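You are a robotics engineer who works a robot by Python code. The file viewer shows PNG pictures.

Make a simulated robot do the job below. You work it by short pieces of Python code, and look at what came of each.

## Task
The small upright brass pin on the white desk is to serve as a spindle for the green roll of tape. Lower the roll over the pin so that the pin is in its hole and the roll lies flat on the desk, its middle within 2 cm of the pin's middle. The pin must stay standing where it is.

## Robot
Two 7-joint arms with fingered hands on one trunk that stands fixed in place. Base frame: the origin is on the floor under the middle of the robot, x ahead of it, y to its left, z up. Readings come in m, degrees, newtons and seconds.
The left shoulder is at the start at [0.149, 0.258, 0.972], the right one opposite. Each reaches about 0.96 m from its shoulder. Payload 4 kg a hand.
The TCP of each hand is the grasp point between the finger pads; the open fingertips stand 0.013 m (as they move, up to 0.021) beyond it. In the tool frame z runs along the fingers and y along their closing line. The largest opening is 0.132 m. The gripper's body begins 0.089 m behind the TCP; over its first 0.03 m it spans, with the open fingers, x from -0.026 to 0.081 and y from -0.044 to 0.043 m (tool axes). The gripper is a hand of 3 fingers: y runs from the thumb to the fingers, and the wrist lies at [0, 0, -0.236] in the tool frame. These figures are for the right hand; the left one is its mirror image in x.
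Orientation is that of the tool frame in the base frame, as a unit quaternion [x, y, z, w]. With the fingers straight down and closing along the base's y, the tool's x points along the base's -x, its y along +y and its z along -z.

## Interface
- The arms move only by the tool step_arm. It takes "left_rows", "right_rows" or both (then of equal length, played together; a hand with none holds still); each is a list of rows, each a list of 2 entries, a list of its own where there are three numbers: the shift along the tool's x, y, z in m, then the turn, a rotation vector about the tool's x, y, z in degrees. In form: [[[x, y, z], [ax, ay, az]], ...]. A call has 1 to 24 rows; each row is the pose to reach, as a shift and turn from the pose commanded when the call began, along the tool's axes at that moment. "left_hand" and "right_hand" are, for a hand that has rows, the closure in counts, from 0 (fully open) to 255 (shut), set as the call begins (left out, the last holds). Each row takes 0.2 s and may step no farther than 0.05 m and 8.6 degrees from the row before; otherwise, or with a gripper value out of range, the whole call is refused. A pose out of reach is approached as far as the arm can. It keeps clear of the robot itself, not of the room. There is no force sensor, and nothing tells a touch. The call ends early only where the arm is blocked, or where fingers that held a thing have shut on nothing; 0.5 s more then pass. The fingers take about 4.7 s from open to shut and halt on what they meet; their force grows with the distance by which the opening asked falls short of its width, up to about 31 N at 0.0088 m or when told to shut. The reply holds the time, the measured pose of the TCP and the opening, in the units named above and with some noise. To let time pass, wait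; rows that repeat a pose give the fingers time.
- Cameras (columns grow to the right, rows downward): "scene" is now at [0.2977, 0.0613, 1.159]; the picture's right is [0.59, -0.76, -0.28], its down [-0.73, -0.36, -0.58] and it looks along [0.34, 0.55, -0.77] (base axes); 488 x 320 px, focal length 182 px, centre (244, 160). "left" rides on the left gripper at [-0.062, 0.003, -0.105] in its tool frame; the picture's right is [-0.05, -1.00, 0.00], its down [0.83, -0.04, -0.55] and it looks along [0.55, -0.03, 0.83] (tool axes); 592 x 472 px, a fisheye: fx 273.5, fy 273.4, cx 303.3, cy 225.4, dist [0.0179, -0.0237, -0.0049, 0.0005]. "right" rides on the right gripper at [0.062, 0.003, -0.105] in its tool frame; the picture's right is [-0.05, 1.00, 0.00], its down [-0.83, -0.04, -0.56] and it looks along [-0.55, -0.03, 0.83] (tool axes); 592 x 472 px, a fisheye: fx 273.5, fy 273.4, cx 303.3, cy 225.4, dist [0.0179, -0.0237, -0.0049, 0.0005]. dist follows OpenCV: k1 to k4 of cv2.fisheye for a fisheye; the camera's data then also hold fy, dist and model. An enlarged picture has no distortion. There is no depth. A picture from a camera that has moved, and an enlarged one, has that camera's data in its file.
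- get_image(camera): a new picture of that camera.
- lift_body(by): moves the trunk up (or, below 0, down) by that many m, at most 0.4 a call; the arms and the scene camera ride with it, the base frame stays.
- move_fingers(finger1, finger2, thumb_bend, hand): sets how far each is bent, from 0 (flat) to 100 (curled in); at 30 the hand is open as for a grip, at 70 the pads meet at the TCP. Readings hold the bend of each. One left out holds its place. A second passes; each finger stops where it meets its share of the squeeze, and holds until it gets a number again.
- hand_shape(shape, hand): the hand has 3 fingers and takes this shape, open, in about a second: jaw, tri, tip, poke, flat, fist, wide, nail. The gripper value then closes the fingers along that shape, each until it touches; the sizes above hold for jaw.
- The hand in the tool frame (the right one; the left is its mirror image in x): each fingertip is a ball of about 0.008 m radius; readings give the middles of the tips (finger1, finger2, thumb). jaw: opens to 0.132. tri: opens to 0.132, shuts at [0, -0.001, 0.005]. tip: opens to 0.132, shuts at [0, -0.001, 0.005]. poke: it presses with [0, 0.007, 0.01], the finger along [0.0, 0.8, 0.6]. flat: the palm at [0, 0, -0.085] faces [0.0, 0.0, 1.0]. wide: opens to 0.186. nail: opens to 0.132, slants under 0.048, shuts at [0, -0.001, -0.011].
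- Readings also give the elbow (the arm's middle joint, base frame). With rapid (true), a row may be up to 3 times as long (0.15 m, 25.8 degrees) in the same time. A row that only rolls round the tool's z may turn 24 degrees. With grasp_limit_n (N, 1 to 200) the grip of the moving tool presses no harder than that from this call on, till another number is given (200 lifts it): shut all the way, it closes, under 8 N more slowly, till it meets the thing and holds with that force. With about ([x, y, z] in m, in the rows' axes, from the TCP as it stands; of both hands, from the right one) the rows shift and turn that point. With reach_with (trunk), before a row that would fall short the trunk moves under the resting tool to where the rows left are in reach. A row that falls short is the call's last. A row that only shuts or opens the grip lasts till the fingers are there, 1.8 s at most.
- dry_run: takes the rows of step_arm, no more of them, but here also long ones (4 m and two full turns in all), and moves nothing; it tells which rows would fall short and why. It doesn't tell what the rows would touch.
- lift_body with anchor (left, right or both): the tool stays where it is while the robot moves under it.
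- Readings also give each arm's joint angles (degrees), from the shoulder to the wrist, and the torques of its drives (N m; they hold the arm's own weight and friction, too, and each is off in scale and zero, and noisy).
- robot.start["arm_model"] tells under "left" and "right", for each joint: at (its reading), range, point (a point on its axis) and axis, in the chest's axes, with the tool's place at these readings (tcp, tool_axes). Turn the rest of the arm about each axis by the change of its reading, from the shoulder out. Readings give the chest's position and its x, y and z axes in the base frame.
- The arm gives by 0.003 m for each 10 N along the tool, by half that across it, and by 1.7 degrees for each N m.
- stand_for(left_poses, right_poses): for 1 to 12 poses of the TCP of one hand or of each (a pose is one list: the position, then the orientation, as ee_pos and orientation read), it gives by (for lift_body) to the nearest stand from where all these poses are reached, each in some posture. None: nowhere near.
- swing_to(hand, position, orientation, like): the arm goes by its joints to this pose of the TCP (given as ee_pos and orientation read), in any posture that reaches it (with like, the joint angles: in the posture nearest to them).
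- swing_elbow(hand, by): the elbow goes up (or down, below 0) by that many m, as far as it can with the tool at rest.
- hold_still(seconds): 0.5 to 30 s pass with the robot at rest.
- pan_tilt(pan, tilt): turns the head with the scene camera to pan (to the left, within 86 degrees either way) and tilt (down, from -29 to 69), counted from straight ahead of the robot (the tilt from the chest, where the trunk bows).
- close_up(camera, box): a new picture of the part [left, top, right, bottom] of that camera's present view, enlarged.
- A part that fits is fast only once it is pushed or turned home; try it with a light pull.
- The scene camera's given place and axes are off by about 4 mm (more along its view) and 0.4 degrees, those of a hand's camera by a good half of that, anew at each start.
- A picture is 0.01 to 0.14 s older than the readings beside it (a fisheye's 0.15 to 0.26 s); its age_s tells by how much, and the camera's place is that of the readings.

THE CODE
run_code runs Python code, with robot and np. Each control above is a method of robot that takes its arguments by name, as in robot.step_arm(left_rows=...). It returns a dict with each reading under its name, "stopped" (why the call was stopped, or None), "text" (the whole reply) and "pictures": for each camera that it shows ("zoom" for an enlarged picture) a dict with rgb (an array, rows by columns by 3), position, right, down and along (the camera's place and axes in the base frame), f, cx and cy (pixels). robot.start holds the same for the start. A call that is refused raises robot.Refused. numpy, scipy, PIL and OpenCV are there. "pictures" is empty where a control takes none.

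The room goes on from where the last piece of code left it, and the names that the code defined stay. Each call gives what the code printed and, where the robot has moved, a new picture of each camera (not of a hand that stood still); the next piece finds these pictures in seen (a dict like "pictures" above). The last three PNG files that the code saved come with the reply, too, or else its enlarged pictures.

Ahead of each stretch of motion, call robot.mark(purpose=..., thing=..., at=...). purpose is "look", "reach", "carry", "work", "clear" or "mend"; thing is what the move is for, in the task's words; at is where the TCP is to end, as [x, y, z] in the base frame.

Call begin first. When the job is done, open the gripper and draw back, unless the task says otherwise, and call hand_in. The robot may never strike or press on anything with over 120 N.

Request:
begin()

```text
The code runs in /workdir/runs/start0.
time_s: 0.0
left_ee_pos: [0.4949, 0.4904, 1.0554]
left_orientation: [-0.001, 1.0, -0.001, 0.0]
left_gripper_width: 0.1318
left_shape: jaw
left_bend: [30.0, 30.0, 30.0]
left_fingertips: [[-0.0123, 0.0736, 0.0052], [0.0115, 0.0745, 0.0053], [0.0004, -0.0747, 0.0045]]
left_joint angles: [37.4, 124.7, 4.7, 88.5, -55.0, 106.7, -88.5]
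left_joint torques: [7.96, 14.35, 7.51, -4.11, 0.78, -0.08, 0.0]
left_elbow: [0.139, 0.5375, 1.1705]
right_ee_pos: [0.6758, -0.0293, 0.9716]
right_orientation: [0.0, 1.0, 0.0, -0.001]
right_gripper_width: 0.1318
right_shape: jaw
right_bend: [30.0, 30.0, 30.0]
right_fingertips: [[0.0112, 0.0741, 0.0045], [-0.0124, 0.0741, 0.0055], [0.0004, -0.0751, 0.0037]]
right_joint angles: [126.2, 15.4, -68.2, 83.7, 98.6, -115.3, -17.8]
right_joint torques: [22.46, 1.71, 8.09, -0.6, -0.68, -0.12, -0.21]
right_elbow: [0.4764, -0.3213, 1.0489]
trunk travel left (down, up): [-0.046, 0.416]
chest position: [0.1182, 0.002, 0.9873]
chest axes: [[0.9029, -0.0004, -0.4298], [-0.0004, 1.0, -0.0018], [0.4298, 0.0018, 0.9029]]
head pan, tilt: [41.0, 33.0]
at 0 s; pictures: scene, right, left
```

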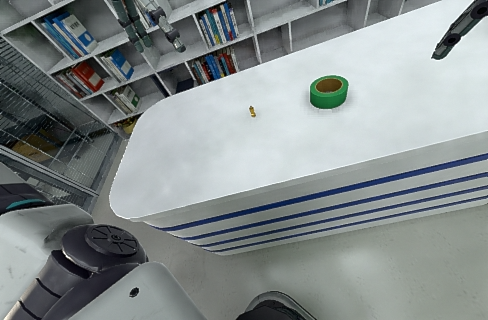

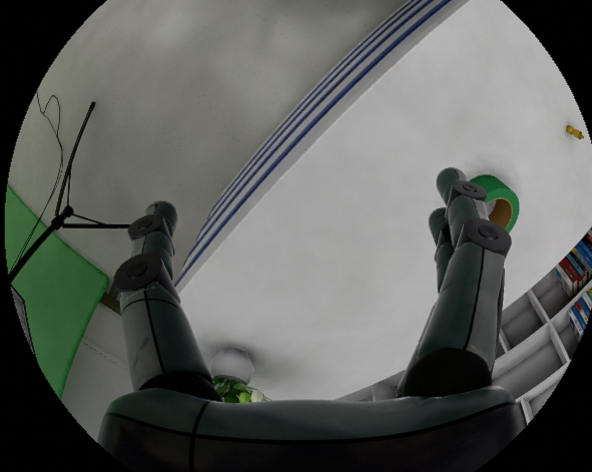

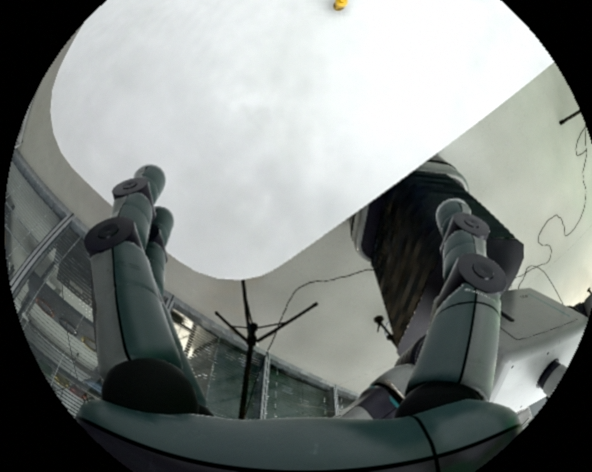

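```python
import pickle
from PIL import Image
S=robot.start
print(S.keys())
for k,v in S['pictures'].items():
    print(k,{a:b for a,b in v.items() if a!='rgb'})
print(S['arm_model'])
z1=robot.close_up(camera='scene',box=[295,62,365,122]);print(z1['text'])
z2=robot.close_up(camera='scene',box=[225,90,280,135])
z3=robot.close_up(camera='right',box=[545,105,592,155])
for i,z in enumerate([z1,z2,z3]):
    p=z['pictures']['zoom'];print({a:b for a,b in p.items() if a!='rgb'},p['rgb'].shape)
    Image.fromarray(p['rgb']).save(f'z{i}.png')
```

```text
dict_keys(['stopped', 'text', 'time_s', 'left_ee_pos', 'left_orientation', 'left_gripper_width', 'left_shape', 'left_bend', 'left_fingertips', 'left_joint angles', 'left_joint torques', 'left_elbow', 'right_ee_pos', 'right_orientation', 'right_gripper_width', 'right_shape', 'right_bend', 'right_fingertips', 'right_joint angles', 'right_joint torques', 'right_elbow', 'trunk travel left (down, up)', 'chest position', 'chest axes', 'head pan, tilt', 'pictures', 'arm_model'])
scene {'position': array([0.2977, 0.0613, 1.159 ]), 'right': array([ 0.5927, -0.755 , -0.2806]), 'down': array([-0.7317, -0.3591, -0.5793]), 'along': array([ 0.3366,  0.5487, -0.7653]), 'f': 181.9, 'cx': 244.0, 'cy': 160.0, 'age_s': 0.027}
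right {'position': array([ 0.6134, -0.0251,  1.0773]), 'right': array([ 5.050e-02,  9.987e-01, -2.000e-04]), 'down': array([ 0.8317, -0.0419,  0.5536]), 'along': array([ 0.5529, -0.0281, -0.8328]), 'f': 273.5, 'cx': 303.3, 'cy': 225.4, 'fy': 273.4, 'dist': array([ 0.0179, -0.0237, -0.0049,  0.0005]), 'model': 'fisheye', 'age_s': 0.208}
left {'position': array([0.5575, 0.4939, 1.1588]), 'right': array([ 0.0516, -0.9987,  0.0012]), 'down': array([-0.8302, -0.0422,  0.5559]), 'along': array([-0.5551, -0.0297, -0.8313]), 'f': 273.5, 'cx': 303.3, 'cy': 225.4, 'fy': 273.4, 'dist': array([ 0.0179, -0.0237, -0.0049,  0.0005]), 'model': 'fisheye', 'age_s': 0.201}
{'left': {'at': [37.35, 124.71, 4.69, 88.47, -55.03, 106.68, -88.51], 'range': [[-66.0, 170.0], [-23.0, 147.0], [-147.0, 147.0], [2.0, 144.0], [-164.0, 164.0], [-115.0, 115.0], [-172.0, 172.0]], 'point': [[0.0338, 0.1829, -0.0006], [0.0337, 0.2565, -0.0005], [-0.0018, 0.3401, 0.0455], [-0.0612, 0.5338, 0.1738], [0.0151, 0.5568, 0.2679], [0.2005, 0.4853, 0.4378], [0.2244, 0.4854, 0.3882]], 'axis': [[0.0008, -1.0, -0.0016], [0.7912, -0.0004, 0.6115], [0.3488, -0.8211, -0.4518], [0.5653, 0.5689, -0.5974], [-0.738, 0.0251, -0.6744], [0.0219, 0.9997, 0.0133], [-0.4342, -0.0024, 0.9008]], 'slides': [False, False, False, False, False, False, False], 'tcp': [0.3032, 0.4859, 0.2249], 'tool_axes': [[-0.9008, -0.0006, -0.4342], [-0.0016, 1.0, 0.002], [0.4342, 0.0024, -0.9008]]}, 'right': {'at': [126.24, 15.43, -68.24, 83.68, 98.6, -115.34, -17.81], 'range': [[-66.0, 170.0], [-23.0, 147.0], [-147.0, 147.0], [2.0, 144.0], [-164.0, 164.0], [-115.0, 115.0], [-172.0, 172.0]], 'point': [[0.034, -0.1864, -0.0012], [0.0341, -0.2599, -0.0013], [0.113, -0.287, 0.0572], [0.2963, -0.3221, 0.2077], [0.3281, -0.2311, 0.2846], [0.3997, -0.0333, 0.4398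], [0.4236, -0.0332, 0.3903]], 'axis': [[0.0008, -1.0, -0.0016], [0.596, 0.0017, -0.803], [0.7742, -0.2663, 0.5741], [-0.6325, -0.3589, 0.6864], [0.0622, 0.8598, 0.5068], [0.858, -0.3055, 0.4129], [0.4342, 0.0018, -0.9008]], 'slides': [False, False, False, False, False, False, False], 'tcp': [0.5023, -0.0329, 0.2269], 'tool_axes': [[-0.9008, -0.0004, -0.4342], [-0.0011, 1.0, 0.0015], [0.4342, 0.0018, -0.9008]]}}
5.33 times; it has an f, cx and cy of its own
{'position': array([0.2977, 0.0613, 1.159 ]), 'right': array([ 0.5927, -0.755 , -0.2806]), 'down': array([-0.7317, -0.3591, -0.5793]), 'along': array([ 0.3366,  0.5487, -0.7653]), 'f': 969.9, 'cx': -214.7, 'cy': 522.7, 'age_s': 0.027} (320, 488, 3)
{'position': array([0.2977, 0.0613, 1.159 ]), 'right': array([ 0.5927, -0.755 , -0.2806]), 'down': array([-0.7317, -0.3591, -0.5793]), 'along': array([ 0.3366,  0.5487, -0.7653]), 'f': 1293.2, 'cx': 183.6, 'cy': 497.8, 'age_s': 0.027} (320, 488, 3)
{'position': array([ 0.6134, -0.0251,  1.0773]), 'right': array([ 5.050e-02,  9.987e-01, -2.000e-04]), 'down': array([ 0.8317, -0.0419,  0.5536]), 'along': array([ 0.5529, -0.0281, -0.8328]), 'f': 333.9, 'cx': -124.1, 'cy': 715.8, 'age_s': 0.208} (592, 592, 3)
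at 0 s; pictures: z0.png, z1.png, z2.png
```

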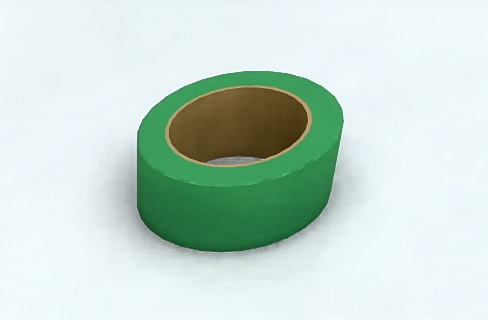

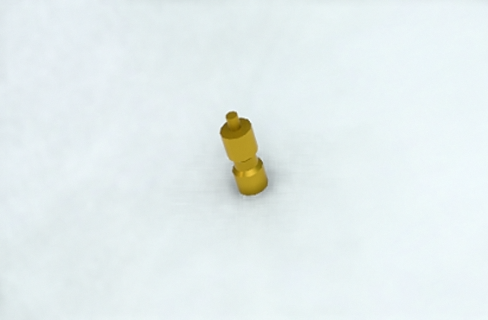

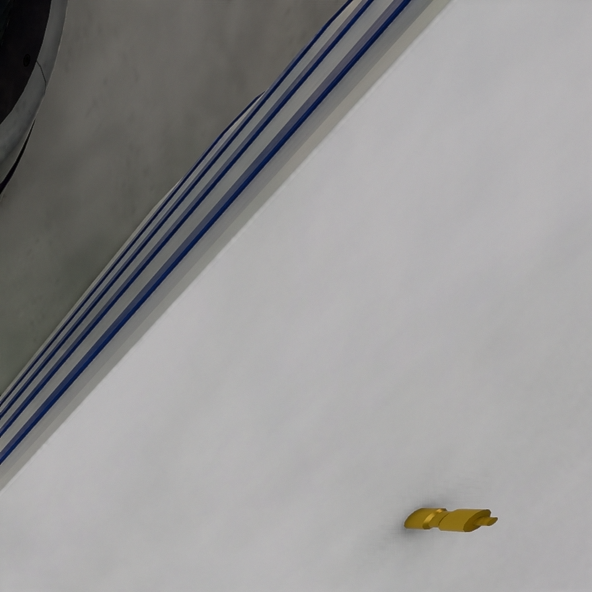

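```python
z4=robot.close_up(camera='left',box=[315,0,365,40])
z5=robot.close_up(camera='right',box=[455,160,535,245])
for i,z in enumerate([z4,z5]):
    p=z['pictures']['zoom'];print({a:b for a,b in p.items() if a!='rgb'},p['rgb'].shape)
    Image.fromarray(p['rgb']).save(f'y{i}.png')
Image.fromarray(z2['pictures']['zoom']['rgb'][90:220,190:300]).resize((880,1040),Image.BICUBIC).save('y2.png')
```

```text
{'position': array([0.5575, 0.4939, 1.1588]), 'right': array([ 0.0516, -0.9987,  0.0012]), 'down': array([-0.8302, -0.0422,  0.5559]), 'along': array([-0.5551, -0.0297, -0.8313]), 'f': 1921.9, 'cx': -45.1, 'cy': 2135.5, 'age_s': 0.201} (592, 592, 3)
{'position': array([ 0.6134, -0.0251,  1.0773]), 'right': array([ 5.050e-02,  9.987e-01, -2.000e-04]), 'down': array([ 0.8317, -0.0419,  0.5536]), 'along': array([ 0.5529, -0.0281, -0.8328]), 'f': 1073.0, 'cx': -663.8, 'cy': 421.6, 'age_s': 0.208} (592, 592, 3)
at 0 s; pictures: y0.png, y1.png, y2.png
```

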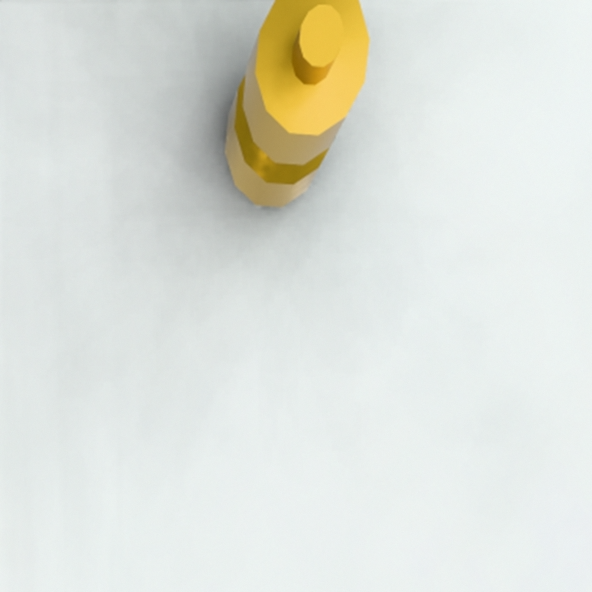

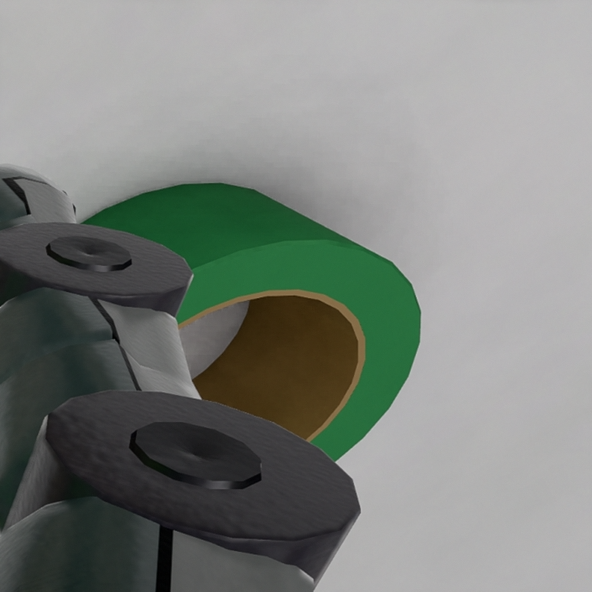

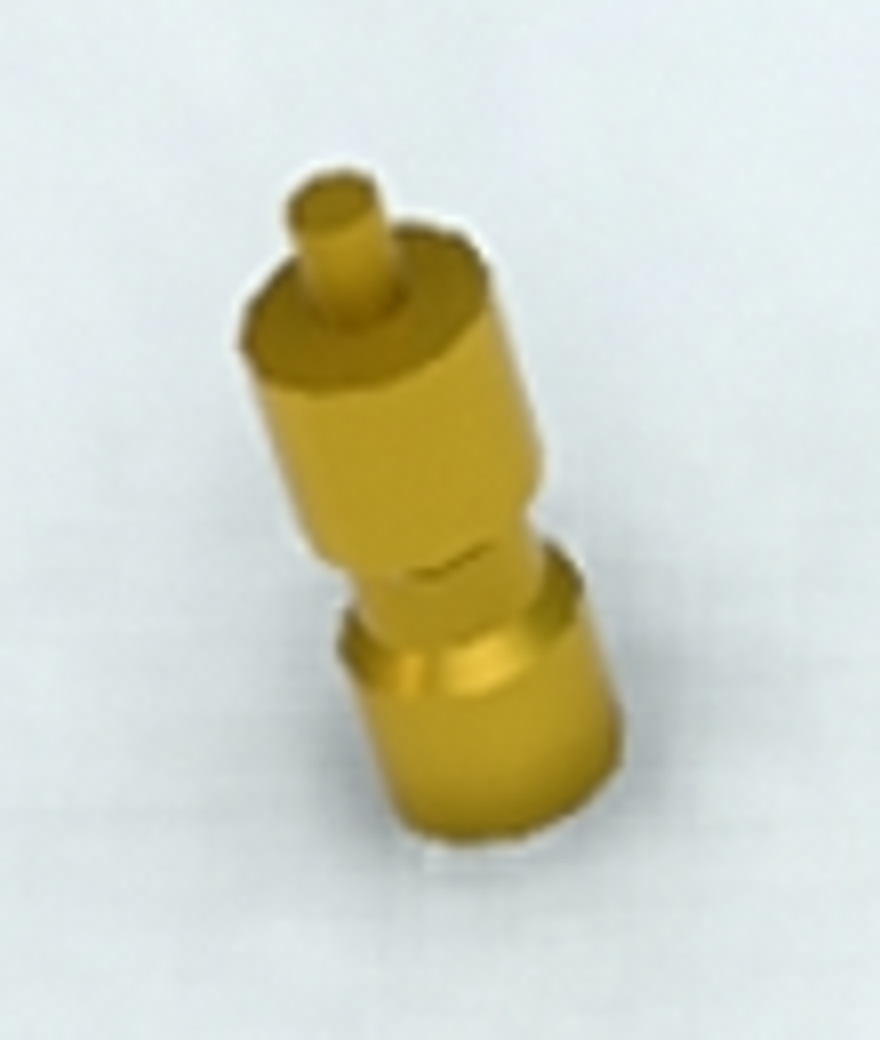

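```python
import cv2
from scipy.spatial.transform import Rotation as R
from scipy.optimize import least_squares
def Z(z): return z['pictures']['zoom']
def ray(p,u,v):
    if p.get('model')=='fisheye':
        K=np.array([[p['f'],0,p['cx']],[0,p['fy'],p['cy']],[0,0,1]])
        x,y=cv2.fisheye.undistortPoints(np.array([[[u,v]]],float),K,np.array(p['dist']))[0,0]
    else:
        x=(u-p['cx'])/p['f'];y=(v-p['cy'])/p['f']
    d=x*p['right']+y*p['down']+p['along'];return np.array(p['position']),d/np.linalg.norm(d)
def proj(p,X):
    X=np.atleast_2d(X)-p['position']
    c=np.stack([X@p['right'],X@p['down'],X@p['along']],1)
    if p.get('model')=='fisheye':
        r=np.hypot(c[:,0],c[:,1]);th=np.arctan2(r,c[:,2]);k=p['dist']
        td=th*(1+k[0]*th**2+k[1]*th**4+k[2]*th**6+k[3]*th**8)
        return np.stack([p['cx']+p['f']*td*c[:,0]/r,p['cy']+p['fy']*td*c[:,1]/r],1)
    return np.stack([p['cx']+p['f']*c[:,0]/c[:,2],p['cy']+p['f']*c[:,1]/c[:,2]],1)
def tri(rs):
    A=np.zeros((3,3));b=np.zeros(3)
    for o,d in rs:
        M=np.eye(3)-np.outer(d,d);A+=M;b+=M@o
    X=np.linalg.solve(A,b)
    return X,[round(float(np.linalg.norm(np.cross(X-o,d))),4) for o,d in rs]
def onz(p,u,v,z):
    o,d=ray(p,u,v);return o+d*(z-o[2])/d[2]
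print('top',tri([ray(Z(z2),231.6,115.25),ray(Z(z4),321,35),ray(Z(z3),492,521)]))
print('shoulder',tri([ray(Z(z2),190+366/8,90+307/8),ray(Z(z4),312,52),ray(Z(z3),478,520)]))
print('base',tri([ray(Z(z2),190+505/8,90+760/8),ray(Z(z4),272,138),ray(Z(z3),420,518)]))
Image.fromarray(Z(z1)['rgb'][50:270,120:360]).resize((1200,1100),Image.BICUBIC).save('y2.png')
```

```text
top (array([0.65385162, 0.44865723, 0.78201047]), [0.0027, 0.0015, 0.0023])
shoulder (array([0.65381086, 0.44869405, 0.77442721]), [0.0024, 0.0013, 0.0021])
base (array([0.65357579, 0.44918228, 0.73950979]), [0.0015, 0.0019, 0.0017])
at 0 s; pictures: y2.png
```

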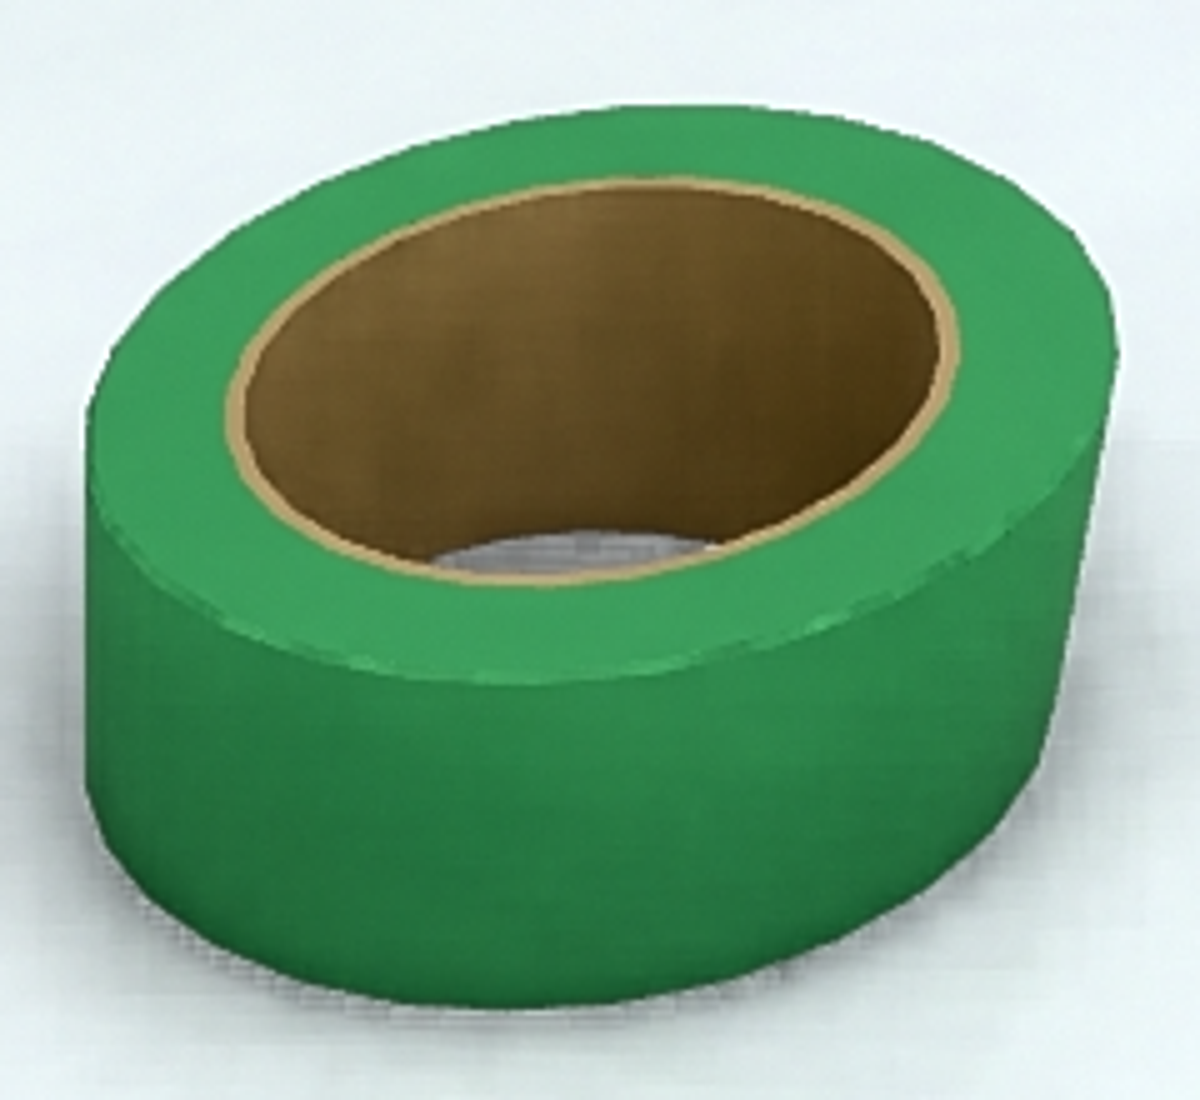

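```python
def s1(pts): return [(120+u/5,50+v/5) for u,v in pts]
obs=[ # pic, pts, radius kind, level
(Z(z1),s1([(88,420),(112,345),(160,295),(320,185),(500,122),(700,104),(850,120),(1010,182),(1075,235),(1117,345),(1085,440),(970,550),(820,625),(520,683),(350,660),(220,620),(120,530)]),'o','t'),
(Z(z1),s1([(244,410),(285,325),(400,243),(540,195),(660,186),(800,208),(900,265),(938,345),(890,450),(780,522),(660,562),(540,575),(400,558),(290,500)]),'i','t'),
(Z(z1),s1([(105,840),(150,895),(290,972),(500,1008),(700,988),(850,932),(990,835),(1035,770)]),'o','b'),
(Z(z1),s1([(435,557),(510,537),(600,530),(700,538)]),'i','b'),
(Z(z5),[(230,254),(290,240),(340,240),(390,260),(412,287),(421,315),(411,366),(380,416),(345,453)],'o','t'),
(Z(z5),[(215,310),(260,297),(295,295),(330,303),(352,324),(360,350),(355,382),(338,411),(312,437)],'i','t'),
(Z(z5),[(100,210),(146,191),(185,184),(218,182),(250,188)],'o','b'),
(Z(z5),[(248,305),(237,335),(215,360),(197,375)],'i','b'),
]
def res(x,obs,fixz=None):
    cx,cy,zb,zt,ro,ri=x;out=[]
    for p,pts,k,l in obs:
        for u,v in pts:
            P=onz(p,u,v,zt if l=='t' else zb)
            out.append(np.hypot(P[0]-cx,P[1]-cy)-(ro if k=='o' else ri))
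    return np.array(out)
r=least_squares(res,[0.75,0.25,0.74,0.79,0.055,0.038],args=(obs,));print(r.x,np.std(r.fun))
for zz in (0.735,0.74):
  print([onz(S['pictures']['scene'],u,v,zz).round(3) for u,v in [(130,218),(300,174),(487,130),(110,200),(140,118),(170,95),(440,0)]])
```

```text
[0.81289429 0.25437177 0.73934654 0.78645845 0.05414363 0.03651388] 0.001885253811101155
[array([0.151, 0.558, 0.735]), array([0.517, 0.198, 0.735]), array([ 0.805, -0.101,  0.735]), array([0.136, 0.695, 0.735]), array([0.448, 1.018, 0.735]), array([0.638, 1.001, 0.735]), array([1.528, 0.1  , 0.735])]
[array([0.153, 0.552, 0.74 ]), array([0.514, 0.196, 0.74 ]), array([ 0.799, -0.099,  0.74 ]), array([0.138, 0.688, 0.74 ]), array([0.446, 1.007, 0.74 ]), array([0.634, 0.99 , 0.74 ]), array([1.513, 0.1  , 0.74 ])]
at 0 s; pictures: none, as the robot has not moved
```

```python
a=robot.close_up(camera='scene',box=[95,0,205,70])
b=robot.close_up(camera='scene',box=[400,0,488,70])
Image.fromarray(Z(a)['rgb']).save('y0.png');Image.fromarray(Z(b)['rgb']).save('y1.png')
R0=R.from_quat([0,1,0,0])
cmdP=np.array(S['left_ee_pos']);cmdR=R.from_quat(S['left_orientation'])
def row(P,Rr,P0=None,Rc=None):
    P0=cmdP if P0 is None else P0;Rc=cmdR if Rc is None else Rc
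    return [Rc.inv().apply(np.array(P)-P0).tolist(),(Rc.inv()*Rr).as_rotvec(degrees=True).tolist()]
def yawR(y): return R.from_euler('z',y,degrees=True)*R0
for y in (0,-30,30,-60,60):
    Ry=yawR(y)
    d=robot.dry_run(left_rows=[row([0.813,0.254,0.86],Ry),row([0.813,0.254,0.765],Ry),row([0.813,0.254,0.84],Ry),row([0.654,0.449,0.84],Ry),row([0.654,0.449,0.765],Ry),row([0.654,0.449,0.92],Ry)])
    print(y,d['text'])
```

```text
0 left hand would fall short: row 1, 2, 3 (row 1: joint 2 at its end (1 is at the shoulder); short by 0.045 m and 0.0 degrees; another posture of the arm reaches the last pose; with reach_with the robot looks for a place from which the rows are in reach)
left fingertips at the last pose, as now bent (base frame): [[0.665, 0.521, 0.916], [0.641, 0.521, 0.916], [0.653, 0.372, 0.916]]
-30 left hand would fall short: row 1, 2, 3 (row 1: joint 2 at its end (1 is at the shoulder); short by 0.045 m and 3.0 degrees; another posture of the arm reaches the last pose; with reach_with the robot looks for a place from which the rows are in reach)
left fingertips at the last pose, as now bent (base frame): [[0.7, 0.505, 0.916], [0.68, 0.517, 0.916], [0.615, 0.382, 0.917]]
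30 left hand would fall short: row 1, 2, 3 (row 1: joint 2 at its end (1 is at the shoulder); short by 0.045 m and 3.0 degrees; another posture of the arm reaches the last pose; with reach_with the robot looks for a place from which the rows are in reach)
left fingertips at the last pose, as now bent (base frame): [[0.627, 0.517, 0.916], [0.606, 0.505, 0.916], [0.69, 0.382, 0.917]]
-60 left hand would fall short: row 1, 2, 3 (row 1: joint 2 at its end (1 is at the shoulder); short by 0.045 m and 6.0 degrees; another posture of the arm reaches the last pose; with reach_with the robot looks for a place from which the rows are in reach)
left fingertips at the last pose, as now bent (base frame): [[0.723, 0.474, 0.916], [0.711, 0.495, 0.916], [0.588, 0.41, 0.917]]
60 left hand would fall short: row 1, 2, 3 (row 1: joint 2 at its end (1 is at the shoulder); short by 0.045 m and 6.0 degrees; another posture of the arm reaches the last pose; with reach_with the robot looks for a place from which the rows are in reach)
left fingertips at the last pose, as now bent (base frame): [[0.595, 0.495, 0.916], [0.583, 0.474, 0.916], [0.718, 0.41, 0.917]]
at 0 s; pictures: scene, y0.png, y1.png
```

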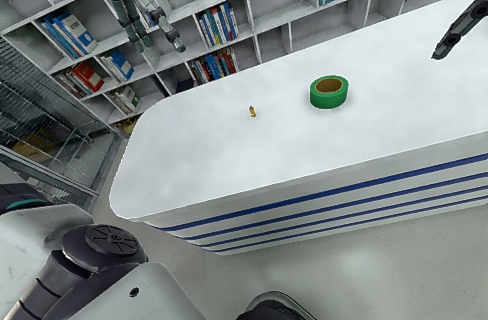

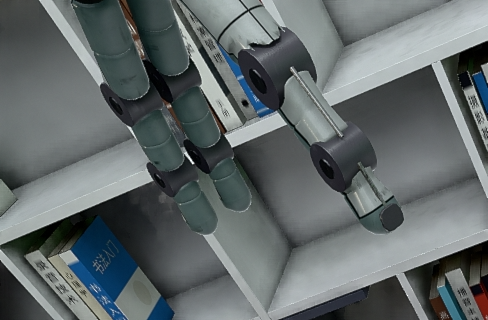

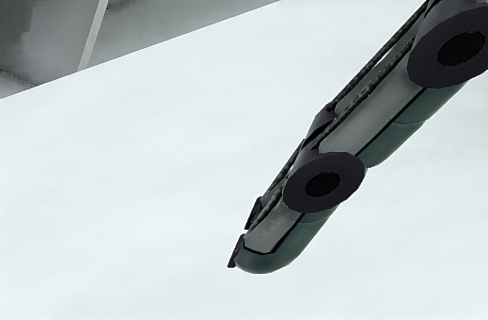

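```python
AM=S['arm_model']['left']
def fk(q,st=S,m=AM):
    C=np.array(st['chest axes']).T;c0=np.array(st['chest position'])
    Rm=np.eye(3);t=np.zeros(3);pts=[]
    for i in range(7):
        a=np.array(m['axis'][i]);a=a/np.linalg.norm(a);p=np.array(m['point'][i])
        pts.append(C@(Rm@p+t)+c0)
        Ri=R.from_rotvec(a*np.radians(q[i]-m['at'][i])).as_matrix()
        t=t+Rm@(p-Ri@p);Rm=Rm@Ri
    return C@(Rm@np.array(m['tcp'])+t)+c0,R.from_matrix(C@Rm@np.array(m['tool_axes']).T),np.array(pts)
q0=np.array(AM['at']);P,Rr,pts=fk(q0);print(P,Rr.as_quat(),pts.round(3))
lo,hi=np.array(AM['range']).T
def ik(P,Rt,qs,w=0.0003,st=S):
    def f(q):
        p,r,_=fk(q,st);return np.r_[(p-P)*10,(r*Rt.inv()).as_rotvec()*2,w*(q-qs)]
    r=least_squares(f,np.clip(qs,lo+1.1,hi-1.1),bounds=(lo+1,hi-1));return r.x,np.linalg.norm(r.fun[:6])
rng=np.random.default_rng(0)
for i in range(10):
    qs=q0 if i==0 else rng.uniform(lo,hi)
    q,e=ik(np.array([0.813,0.254,0.765]),R0,qs,w=0.0001);print(q.round(0),round(e,4),fk(q)[2][3].round(3))
print(robot.stand_for(left_poses=[[0.813,0.254,0.765,0,1,0,0],[0.813,0.254,0.85,0,1,0,0],[0.654,0.449,0.765,0,1,0,0],[0.654,0.449,0.85,0,1,0,0]])['text'])
```

```text
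[0.48842694 0.48818354 1.05917223] [-5.01522432e-04  9.99996851e-01  3.24571347e-04  2.43723622e-03] [[0.148 0.185 0.972]
 [0.148 0.258 0.972]
 [0.136 0.342 1.029]
 [0.137 0.536 1.17 ]
 [0.247 0.559 1.222]
 [0.487 0.488 1.296]
 [0.487 0.488 1.24 ]]
[-62. 146.  90.  54. -89.  88. -70.] 0.1888 [0.447 0.422 0.985]
[ 144.   13. -146.   62.  141.  -69.  114.] 0.0 [0.453 0.319 1.113]
[  93.   15.  -19.   49. -155.  114.  -85.] 0.0001 [0.467 0.334 0.876]
[ 136.  -22.  141.   46. -134.  -77.   80.] 0.0002 [0.458 0.15  1.065]
[-62. 146.  90.  73.  91. -90. 129.] 0.1185 [0.447 0.422 0.985]
[  62.  -22.   54.   94. -163.   84.  171.] 2.8208 [0.358 0.155 0.724]
[-62. 146.  90.  54. -89.  88. -70.] 0.1888 [0.447 0.422 0.985]
[ 105.   25.  -56.   44. -118.  103.  -76.] 0.0001 [0.466 0.376 0.932]
[ 121.    4. -146.    3. -163. -114. -171.] 3.6934 [0.489 0.263 0.979]
[-62. 146.  90.  54. -89.  88. -70.] 0.1888 [0.447 0.422 0.985]
by: 0.0
at 0 s; pictures: scene
```

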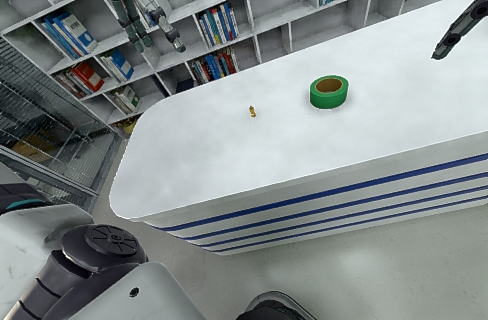

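```python
pl=S['pictures']['left'];Pl=np.array(S['left_ee_pos']);Rl=R.from_quat(S['left_orientation'])
for n,(u,v),x in [('f tip',(151,178),-0.012),('f d',(131,187),-0.022),('f m',(108,233),-0.023),('t tip',(453,213),0),('t d',(470,225),-0.010),('t m',(482,272),-0.011)]:
    o,d=ray(pl,u,v);o=Rl.inv().apply(o-Pl);d=Rl.inv().apply(d);print(n,(o+d*(x-o[0])/d[0]).round(4))
Rg=yawR(20)
H=np.array([0.813,0.254,0.86])
for seed in ([105,25,-56,44,-118,103,-76],[120,25,-80,44,-95,100,-76],[130,25,-100,44,-75,100,-76],q0):
    q,e=ik(H,Rg,np.array(seed,float),w=0.0001);print('seed',seed,'->',q.round(0),round(e,4),fk(q)[2][3].round(3))
    for s in np.linspace(0,1,7):
        p,r,pts=fk(q0+(q-q0)*s);u=(H-Pl)/np.linalg.norm(H-Pl)
        print('   ',p.round(3),r.apply([0,0,1]).round(2),round(np.linalg.norm(np.cross(p-Pl,u)),3))
    for T in ([0.813,0.254,0.765],[0.813,0.254,0.84],[0.73,0.35,0.84],[0.654,0.449,0.84],[0.654,0.449,0.765],[0.654,0.449,0.92]):
        q,e=ik(np.array(T),Rg,q,w=0.0001);print('  ',T,q.round(0),round(e,4),fk(q)[2][3].round(3))
```

```text
f tip [-0.012   0.0757  0.0087]
f d [-0.022   0.0665 -0.0213]
f m [-0.023  0.056 -0.052]
t tip [ 0.     -0.0787  0.008 ]
t d [-0.01   -0.0699 -0.019 ]
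t m [-0.011  -0.0577 -0.0491]
seed [105, 25, -56, 44, -118, 103, -76] -> [ 114.   22.  -54.   39. -119.  110.  -58.] 0.0 [0.473 0.362 0.982]
    [0.488 0.488 1.059] [ 0.  0. -1.] 0.006
    [0.499 0.581 1.005] [ 0.12 -0.16 -0.98] 0.101
    [0.541 0.612 0.919] [ 0.15 -0.3  -0.94] 0.187
    [0.615 0.575 0.84 ] [ 0.11 -0.39 -0.92] 0.222
    [0.699 0.485 0.801] [ 0.02 -0.38 -0.92] 0.194
    [0.769 0.369 0.809] [-0.04 -0.25 -0.97] 0.113
    [0.813 0.254 0.86 ] [ 0. -0. -1.] 0.0
   [0.813, 0.254, 0.765] [ 104.   24.  -55.   44. -119.  103.  -57.] 0.0 [0.466 0.376 0.931]
   [0.813, 0.254, 0.84] [ 112.   23.  -55.   41. -119.  109.  -58.] 0.0 [0.472 0.366 0.97 ]
   [0.73, 0.35, 0.84] [ 103.   44.  -51.   67. -111.  114.  -54.] 0.0 [0.407 0.477 0.936]
   [0.654, 0.449, 0.84] [  96.   63.  -47.   80. -104.  113.  -59.] 0.0 [0.323 0.549 0.935]
   [0.654, 0.449, 0.765] [  88.   65.  -49.   82. -104.  104.  -58.] 0.0 [0.306 0.556 0.915]
   [0.654, 0.449, 0.92] [123.  63. -73.  74. -93. 114. -59.] 0.0001 [0.326 0.548 1.006]
seed [120, 25, -80, 44, -95, 100, -76] -> [122.  25. -80.  38. -96. 103. -57.] 0.0 [0.467 0.371 1.017]
    [0.488 0.488 1.059] [ 0.  0. -1.] 0.006
    [0.498 0.577 0.996] [ 0.11 -0.22 -0.97] 0.104
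    [0.543 0.596 0.902] [ 0.13 -0.4  -0.91] 0.187
    [0.618 0.545 0.823] [ 0.07 -0.5  -0.87] 0.214
    [0.699 0.448 0.788] [-0.03 -0.47 -0.88] 0.179
    [0.766 0.342 0.801] [-0.08 -0.3  -0.95] 0.102
    [0.813 0.254 0.86 ] [-0. -0. -1.] 0.0
   [0.813, 0.254, 0.765] [114.  27. -81.  43. -97.  95. -54.] 0.0 [0.464 0.386 0.972]
   [0.813, 0.254, 0.84] [120.  25. -81.  40. -96. 101. -56.] 0.0 [0.466 0.376 1.007]
   [0.73, 0.35, 0.84] [119.  49. -79.  67. -93. 103. -52.] 0.0 [0.395 0.493 0.993]
   [0.654, 0.449, 0.84] [118.  67. -78.  80. -92. 104. -58.] 0.0 [0.308 0.559 0.986]
   [0.654, 0.449, 0.765] [112.  69. -81.  82. -92.  95. -57.] 0.0 [0.3   0.564 0.967]
   [0.654, 0.449, 0.92] [126.  63. -77.  74. -92. 113. -59.] 0.0 [0.324 0.548 1.012]
seed [130, 25, -100, 44, -75, 100, -76] -> [ 130.   25. -102.   38.  -77.   97.  -57.] 0.0 [0.461 0.371 1.046]
    [0.488 0.488 1.059] [ 0.  0. -1.] 0.006
    [0.498 0.573 0.986] [ 0.1  -0.28 -0.96] 0.107
    [0.546 0.579 0.886] [ 0.11 -0.48 -0.87] 0.187
    [0.623 0.514 0.808] [ 0.03 -0.59 -0.81] 0.206
    [0.7   0.411 0.776] [-0.09 -0.54 -0.84] 0.167
    [0.762 0.315 0.792] [-0.12 -0.34 -0.93] 0.097
    [0.813 0.254 0.86 ] [-0. -0. -1.] 0.0
   [0.813, 0.254, 0.765] [ 123.   27. -103.   43.  -78.   88.  -55.] 0.0 [0.463 0.386 1.006]
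   [0.813, 0.254, 0.84] [ 128.   25. -102.   40.  -77.   95.  -56.] 0.0 [0.462 0.376 1.038]
   [0.73, 0.35, 0.84] [ 132.   49. -103.   67.  -80.   95.  -53.] 0.0 [0.387 0.493 1.039]
   [0.654, 0.449, 0.84] [ 136.   67. -103.   80.  -83.   98.  -58.] 0.0 [0.301 0.559 1.023]
   [0.654, 0.449, 0.765] [ 130.   68. -106.   82.  -84.   89.  -57.] 0.0 [0.298 0.563 1.003]
   [0.654, 0.449, 0.92] [ 142.   64. -101.   74.  -82.  106.  -59.] 0.0 [0.31  0.549 1.048]
seed [ 37.35 124.71   4.69  88.47 -55.03 106.68 -88.51] -> [-54. 146.  89.  53. -85.  94. -51.] 0.2541 [0.442 0.422 1.028]
    [0.488 0.488 1.059] [ 0.  0. -1.] 0.006
    [0.548 0.475 1.069] [ 0.04  0.13 -0.99] 0.04
    [0.612 0.444 1.063] [ 0.08  0.2  -0.98] 0.069
    [0.675 0.401 1.039] [ 0.12  0.22 -0.97] 0.081
    [0.729 0.352 0.995] [ 0.14  0.17 -0.97] 0.072
    [0.772 0.303 0.934] [ 0.13  0.08 -0.99] 0.042
    [0.798 0.261 0.857] [ 0.09 -0.04 -1.  ] 0.01
   [0.813, 0.254, 0.765] [-62. 146.  90.  54. -89.  88. -50.] 0.189 [0.447 0.422 0.985]
   [0.813, 0.254, 0.84] [-56. 146.  89.  53. -86.  93. -51.] 0.2337 [0.444 0.422 1.019]
   [0.73, 0.35, 0.84] [-54. 131.  88.  67. -86.  99. -52.] 0.0 [0.39  0.495 1.018]
   [0.654, 0.449, 0.84] [-52. 113.  88.  80. -87. 101. -58.] 0.0 [0.304 0.56  1.006]
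   [0.654, 0.449, 0.765] [-58. 111.  86.  82. -88.  92. -57.] 0.0 [0.299 0.564 0.987]
   [0.654, 0.449, 0.92] [-46. 116.  90.  74. -86. 109. -59.] 0.0 [0.316 0.549 1.031]
at 0 s; pictures: none, as the robot has not moved
```

```python
for H in ([0.80,0.26,0.92],[0.79,0.265,0.94]):
  H=np.array(H)
  for seed in ([130,25,-90,40,-85,105,-57],[138,25,-115,40,-65,100,-57]):
    q,e=ik(H,Rg,np.array(seed,float),w=0.0001);print(H,'->',q.round(0),round(e,4),fk(q)[2][3].round(3))
    for s in np.linspace(0,1,9):
        p,r,pts=fk(q0+(q-q0)*s);u=(H-Pl)/np.linalg.norm(H-Pl)
        print('   ',p.round(3),r.apply([0,0,1]).round(2),round(np.linalg.norm(np.cross(p-Pl,u)),3),(p+r.apply([[0,.083,.013],[0,-.083,.013]]))[:,2].round(3))
```

```text
[0.8  0.26 0.92] -> [131.  25. -91.  38. -86. 105. -57.] 0.0 [0.457 0.374 1.058]
    [0.488 0.488 1.059] [ 0.  0. -1.] 0.006 [1.046 1.046]
    [0.49  0.559 1.017] [ 0.09 -0.19 -0.98] 0.073 [0.987 1.022]
    [0.512 0.591 0.952] [ 0.13 -0.36 -0.92] 0.145 [0.909 0.972]
    [0.557 0.579 0.887] [ 0.11 -0.49 -0.87] 0.193 [0.835 0.916]
    [0.616 0.531 0.839] [ 0.05 -0.55 -0.83] 0.208 [0.785 0.871]
    [0.677 0.459 0.819] [-0.04 -0.54 -0.84] 0.188 [0.768 0.847]
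    [0.729 0.381 0.826] [-0.1  -0.44 -0.89] 0.142 [0.783 0.846]
    [0.77  0.312 0.86 ] [-0.09 -0.25 -0.96] 0.079 [0.83  0.864]
    [0.8  0.26 0.92] [ 0. -0. -1.] 0.0 [0.907 0.907]
[0.8  0.26 0.92] -> [ 139.   24. -115.   38.  -65.   98.  -58.] 0.0 [0.448 0.37  1.09 ]
    [0.488 0.488 1.059] [ 0.  0. -1.] 0.006 [1.046 1.046]
    [0.489 0.556 1.009] [ 0.08 -0.24 -0.97] 0.077 [0.975 1.017]
    [0.514 0.578 0.937] [ 0.11 -0.44 -0.89] 0.149 [0.887 0.963]
    [0.562 0.554 0.868] [ 0.08 -0.58 -0.81] 0.194 [0.811 0.905]
    [0.622 0.493 0.822] [-0.   -0.65 -0.76] 0.203 [0.763 0.861]
    [0.679 0.415 0.804] [-0.1  -0.62 -0.78] 0.18 [0.749 0.839]
    [0.727 0.342 0.813] [-0.16 -0.49 -0.85] 0.138 [0.767 0.837]
    [0.766 0.289 0.849] [-0.13 -0.28 -0.95] 0.081 [0.818 0.856]
    [0.8  0.26 0.92] [ 0. -0. -1.] 0.0 [0.907 0.907]
[0.79  0.265 0.94 ] -> [132.  26. -90.  39. -86. 107. -56.] 0.0 [0.452 0.381 1.067]
    [0.488 0.488 1.059] [ 0.  0. -1.] 0.006 [1.046 1.046]
    [0.488 0.558 1.019] [ 0.09 -0.19 -0.98] 0.069 [0.989 1.023]
    [0.509 0.589 0.957] [ 0.13 -0.36 -0.93] 0.139 [0.913 0.976]
    [0.553 0.578 0.895] [ 0.11 -0.48 -0.87] 0.188 [0.843 0.923]
    [0.611 0.53  0.85 ] [ 0.05 -0.55 -0.84] 0.203 [0.797 0.882]
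    [0.672 0.46  0.833] [-0.04 -0.53 -0.84] 0.185 [0.782 0.862]
    [0.723 0.384 0.843] [-0.09 -0.43 -0.9 ] 0.141 [0.801 0.863]
    [0.762 0.317 0.879] [-0.09 -0.25 -0.96] 0.078 [0.849 0.883]
    [0.79  0.265 0.94 ] [ 0. -0. -1.] 0.0 [0.927 0.927]
[0.79  0.265 0.94 ] -> [ 141.   25. -114.   40.  -66.  100.  -58.] 0.0 [0.441 0.378 1.1  ]
    [0.488 0.488 1.059] [ 0.  0. -1.] 0.006 [1.046 1.046]
    [0.488 0.555 1.01 ] [ 0.08 -0.24 -0.97] 0.073 [0.977 1.019]
    [0.511 0.577 0.941] [ 0.11 -0.44 -0.89] 0.144 [0.892 0.967]
    [0.559 0.553 0.876] [ 0.08 -0.58 -0.81] 0.189 [0.819 0.913]
    [0.618 0.493 0.834] [-0.   -0.64 -0.77] 0.199 [0.775 0.873]
    [0.675 0.417 0.819] [-0.1  -0.61 -0.78] 0.177 [0.764 0.854]
    [0.721 0.345 0.831] [-0.15 -0.49 -0.86] 0.136 [0.785 0.855]
    [0.759 0.293 0.869] [-0.13 -0.28 -0.95] 0.08 [0.838 0.876]
    [0.79  0.265 0.94 ] [-0. -0. -1.] 0.0 [0.927 0.927]
at 0 s; pictures: none, as the robot has not moved
```

```python
def ori(y,l): return R.from_euler('z',y,degrees=True)*R.from_euler('y',-l,degrees=True)*R0
print(ori(0,15).apply([0,0,1]))
for y,l in ((0,8),(0,12),(0,16),(-30,6),(-30,9),(-30,12),(-50,6),(-50,9),(-50,12)):
    Ry=ori(y,l)
    d=robot.dry_run(left_rows=[row([0.81,0.254,0.85],Ry),row([0.813,0.254,0.768],Ry),row([0.813,0.254,0.85],Ry),row([0.654,0.449,0.85],Ry),row([0.654,0.449,0.768],Ry),row([0.654,0.449,0.92],Ry)])
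    print(y,l,d['text'].split('\n')[0])
    q,e=ik(np.array([0.813,0.254,0.768]),Ry,np.array([-50,140,80,60,-85,90,-70.]),w=0.0001);print('    ',q.round(0),round(e,4))
```

```text
[ 0.25881905  0.         -0.96592583]
0 8 left hand would fall short: row 1, 3 (row 1: joint 2 at its end (1 is at the shoulder); short by 0.003 m and 0.0 degrees; another posture of the arm reaches the last pose; with reach_with the robot looks for a place from which the rows are in reach)
     [-60. 146.  85.  56. -88.  84. -68.] 0.0001
0 12 every row is in reach
     [-57. 143.  80.  61. -87.  78. -65.] 0.0
0 16 every row is in reach
     [-56. 141.  80.  66. -89.  74. -63.] 0.0
-30 6 left hand would fall short: row 1, 2, 3 (row 1: joint 2 at its end (1 is at the shoulder); short by 0.01 m and 1.0 degrees; another posture of the arm reaches the last pose; with reach_with the robot looks for a place from which the rows are in reach)
     [ -62.  146.   89.   53.  -88.   86. -101.] 0.0303
-30 9 every row is in reach
     [ -59.  145.   83.   56.  -82.   81. -100.] 0.0
-30 12 every row is in reach
     [-59. 142.  83.  59. -82.  78. -99.] 0.0
-50 6 left hand would fall short: row 1, 2, 3 (row 1: joint 2 at its end (1 is at the shoulder); short by 0.013 m and 1.0 degrees; another posture of the arm reaches the last pose; with reach_with the robot looks for a place from which the rows are in reach)
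     [ -62.  146.   89.   52.  -85.   86. -122.] 0.0456
-50 9 every row is in reach
     [ -60.  145.   84.   53.  -80.   82. -123.] 0.0
-50 12 every row is in reach
     [ -61.  143.   85.   55.  -80.   80. -123.] 0.0
at 0 s; pictures: scene
```

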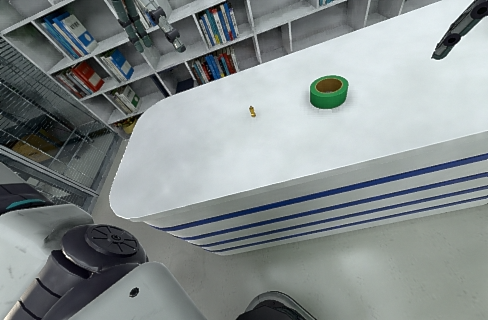

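```python
def go(poses,**kw):
    global cmdP,cmdR,last
    rows=[row(P,Rr) for P,Rr in poses]
    last=robot.step_arm(left_rows=rows,**kw)
    cmdP,cmdR=np.array(poses[-1][0],float),poses[-1][1]
    print('stopped:',last['stopped'])
    for k in ('time_s','left_ee_pos','left_orientation','left_gripper_width','left_bend','left_fingertips','left_joint angles','left_joint torques'): print(k,last[k])
    return last
def line(P,Rt,n):
    P=np.array(P);rv=(Rt*cmdR.inv()).as_rotvec();out=[]
    for i in range(1,n+1):
        s=(1-np.cos(np.pi*i/n))/2
        out.append((cmdP+(P-cmdP)*s,R.from_rotvec(rv*s)*cmdR))
    return out
Rg=ori(0,12)
H=np.array([0.803,0.254,0.84])
ps=line(H,Rg,17)
print(robot.dry_run(left_rows=[row(*p) for p in ps])['text'])
robot.mark(purpose='reach',thing='green roll of tape',at=[0.813,0.254,0.772])
r=go(ps);print(r['text'][:300])
```

```text
every row is in reach
left fingertips at the last pose, as now bent (base frame): [[0.815, 0.326, 0.838], [0.791, 0.326, 0.833], [0.802, 0.177, 0.836]]
stopped: None
time_s 4.5
left_ee_pos [0.8018, 0.2523, 0.8417]
left_orientation [-0.001, 0.994, 0.0, 0.105]
left_gripper_width 0.1318
left_bend [30.0, 30.0, 30.0]
left_fingertips [[-0.0123, 0.0736, 0.0052], [0.0115, 0.0745, 0.0053], [0.0004, -0.0747, 0.0045]]
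left_joint angles [-36.2, 145.7, 55.1, 65.4, -66.3, 73.6, -66.4]
left_joint torques [22.53, 3.08, 8.02, -4.02, 0.83, -0.1, -0.08]
time_s: 4.5
left_ee_pos: [0.8018, 0.2523, 0.8417]
left_orientation: [-0.001, 0.994, 0.0, 0.105]
left_gripper_width: 0.1318
left_shape: jaw
left_bend: [30.0, 30.0, 30.0]
left_fingertips: [[-0.0123, 0.0736, 0.0052], [0.0115, 0.0745, 0.0053], [0.0004, -0.0747, 0.0045]]
left_joint angles: [-36.2, 145.7,
at 5 s; pictures: scene, left
```

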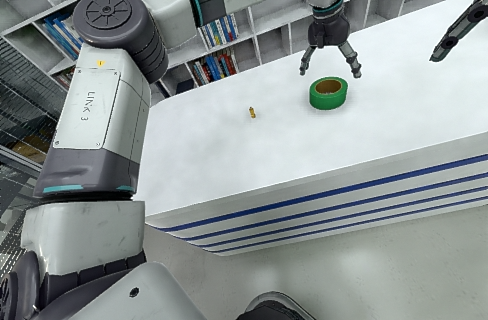

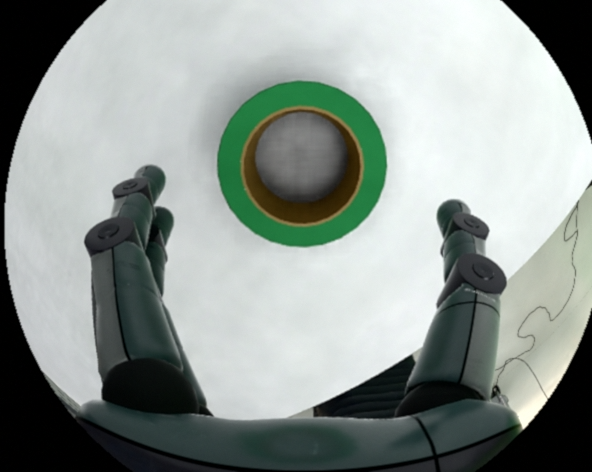

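```python
c1=robot.close_up(camera='left',box=[205,68,400,260]);p=Z(c1)
Image.fromarray(p['rgb']).save('y0.png')
def green(p):
    im=p['rgb'].astype(int);return ((im[...,1]-im[...,0]>35)&(im[...,1]-im[...,2]>15)).astype(np.uint8)
cs,h=cv2.findContours(green(p),cv2.RETR_CCOMP,cv2.CHAIN_APPROX_NONE)
cs=sorted(cs,key=lambda c:-cv2.contourArea(c))[:2]
def circ(p,pts,z):
    X=np.array([onz(p,u+.5,v+.5,z) for u,v in pts])[:,:2]
    r=least_squares(lambda x:np.linalg.norm(X-x[:2],axis=1)-x[2],np.r_[X.mean(0),0.04],loss='soft_l1',f_scale=0.0005);return r.x.round(4),round(float(np.std(r.fun)),5)
for z in (0.783,0.7865,0.79):
    print(z,[circ(p,c[::8,0],z) for c in cs], circ(Z(z1),obs[0][1],z),circ(Z(z5),obs[4][1],z))
obs2=obs+[(p,[tuple(x) for x in cs[0][::40,0]],'o','t')]
r=least_squares(res,[0.81,0.25,0.74,0.79,0.055,0.038],args=(obs2,));print(r.x,np.std(r.fun))
print(c1['text'],p['position'],seen['left']['position'],seen['scene']['position'])
```

```text
0.783 [(array([0.8115, 0.2524, 0.0555]), 0.00013), (array([0.8112, 0.2524, 0.0399]), 0.00011)] (array([0.8177, 0.2574, 0.055 ]), 0.00045) (array([0.8133, 0.2541, 0.0547]), 0.00021)
0.7865 [(array([0.812 , 0.2524, 0.0544]), 0.00013), (array([0.8118, 0.2525, 0.0391]), 0.0001)] (array([0.8129, 0.2556, 0.0545]), 0.00044) (array([0.8109, 0.2508, 0.054 ]), 0.00021)
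0.79 [(array([0.8126, 0.2525, 0.0532]), 0.00013), (array([0.8124, 0.2525, 0.0383]), 0.0001)] (array([0.8081, 0.2537, 0.054 ]), 0.00044) (array([0.8085, 0.2474, 0.0534]), 0.00021)
[0.81209096 0.25341868 0.7403375  0.78726927 0.05405064 0.03641348] 0.0016144731095998272
2.57 times; it has an f, cx and cy of its own [0.8409 0.2552 0.9559] [0.8409 0.2552 0.9559] [0.2975 0.0601 1.1616]
at 5 s; pictures: y0.png
```

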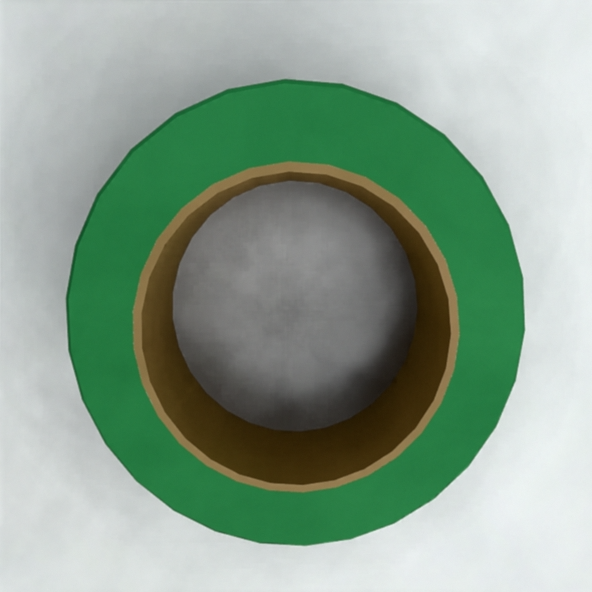

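```python
G=np.array([0.8135,0.2545,0.771])
ps=line(G,Rg,6)
d=robot.dry_run(left_rows=[row(*p) for p in ps]);print(d['text'])
if d['text'].startswith('every'):
    r=go(ps)
    a=robot.close_up(camera='scene',box=[285,45,375,125]);Image.fromarray(Z(a)['rgb']).save('y0.png')
```

```text
every row is in reach
left fingertips at the last pose, as now bent (base frame): [[0.825, 0.327, 0.769], [0.802, 0.327, 0.764], [0.813, 0.178, 0.767]]
stopped: None
time_s 6.0
left_ee_pos [0.812, 0.2521, 0.7724]
left_orientation [-0.001, 0.995, 0.0, 0.104]
left_gripper_width 0.1318
left_bend [30.0, 30.0, 30.0]
left_fingertips [[-0.0123, 0.0736, 0.0052], [0.0115, 0.0745, 0.0053], [0.0004, -0.0747, 0.0045]]
left_joint angles [-42.4, 145.9, 55.7, 64.7, -69.1, 68.4, -65.9]
left_joint torques [23.98, 1.63, 7.73, -3.34, 0.66, -0.28, 0.01]
at 6 s; pictures: scene, left, y0.png
```

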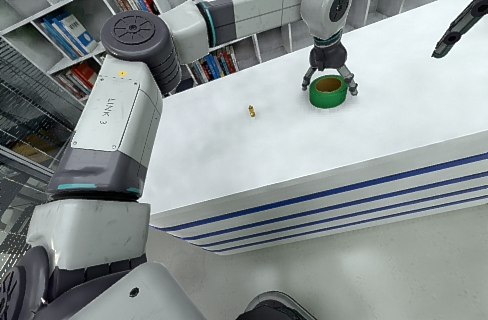

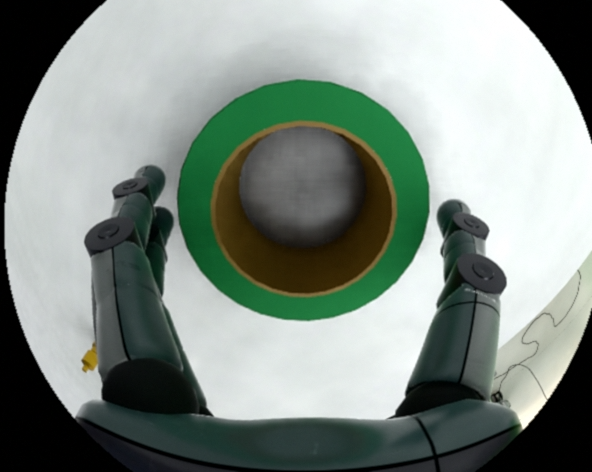

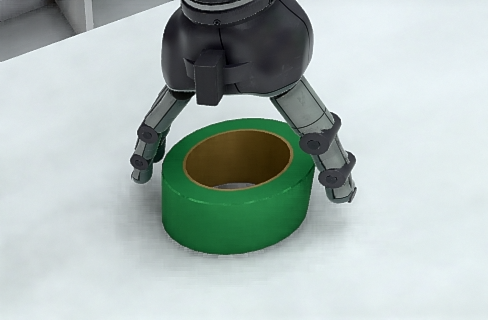

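```python
pre=seen['left']
def rollfit(p,z):
    cs,h=cv2.findContours(green(p),cv2.RETR_CCOMP,cv2.CHAIN_APPROX_NONE)
    cs=sorted(cs,key=lambda c:-cv2.contourArea(c))[:2]
    return [circ(p,c[::8,0],z) for c in cs]
c2=Z(robot.close_up(camera='left',box=[150,55,460,345]))
for z in (0.783,0.7865,0.79): print(z,rollfit(c2,z))
r=go([(cmdP,cmdR)],left_hand=255,grasp_limit_n=18)
c3=Z(robot.close_up(camera='left',box=[150,55,460,345]));print(rollfit(c3,0.7865))
a=robot.close_up(camera='scene',box=[285,45,375,125]);Image.fromarray(Z(a)['rgb']).save('y0.png');Image.fromarray(c3['rgb']).save('y1.png')
```

```text
0.783 [(array([0.8134, 0.252 , 0.0534]), 0.00018), (array([0.8128, 0.252 , 0.0388]), 0.00011)]
0.7865 [(array([0.8147, 0.2522, 0.0516]), 0.00018), (array([0.8141, 0.2522, 0.0374]), 0.0001)]
0.79 [(array([0.816 , 0.2523, 0.0498]), 0.00017), (array([0.8154, 0.2523, 0.0361]), 0.0001)]
stopped: None
time_s 8.3
left_ee_pos [0.8117, 0.2525, 0.7724]
left_orientation [0.0, 0.995, 0.0, 0.104]
left_gripper_width 0.0995
left_bend [42.0, 39.0, 40.0]
left_fingertips [[-0.0121, 0.0545, 0.0066], [0.0123, 0.0596, 0.0065], [-0.0003, -0.0579, 0.0043]]
left_joint angles [-42.4, 145.9, 55.7, 64.7, -69.1, 68.4, -66.0]
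left_joint torques [23.19, 2.37, 8.32, -3.48, 0.85, -0.26, -0.01]
[(array([0.8128, 0.252 , 0.0531]), 0.00034), (array([0.8123, 0.252 , 0.0385]), 0.00011)]
at 8 s; pictures: scene, left, y0.png, y1.png
```

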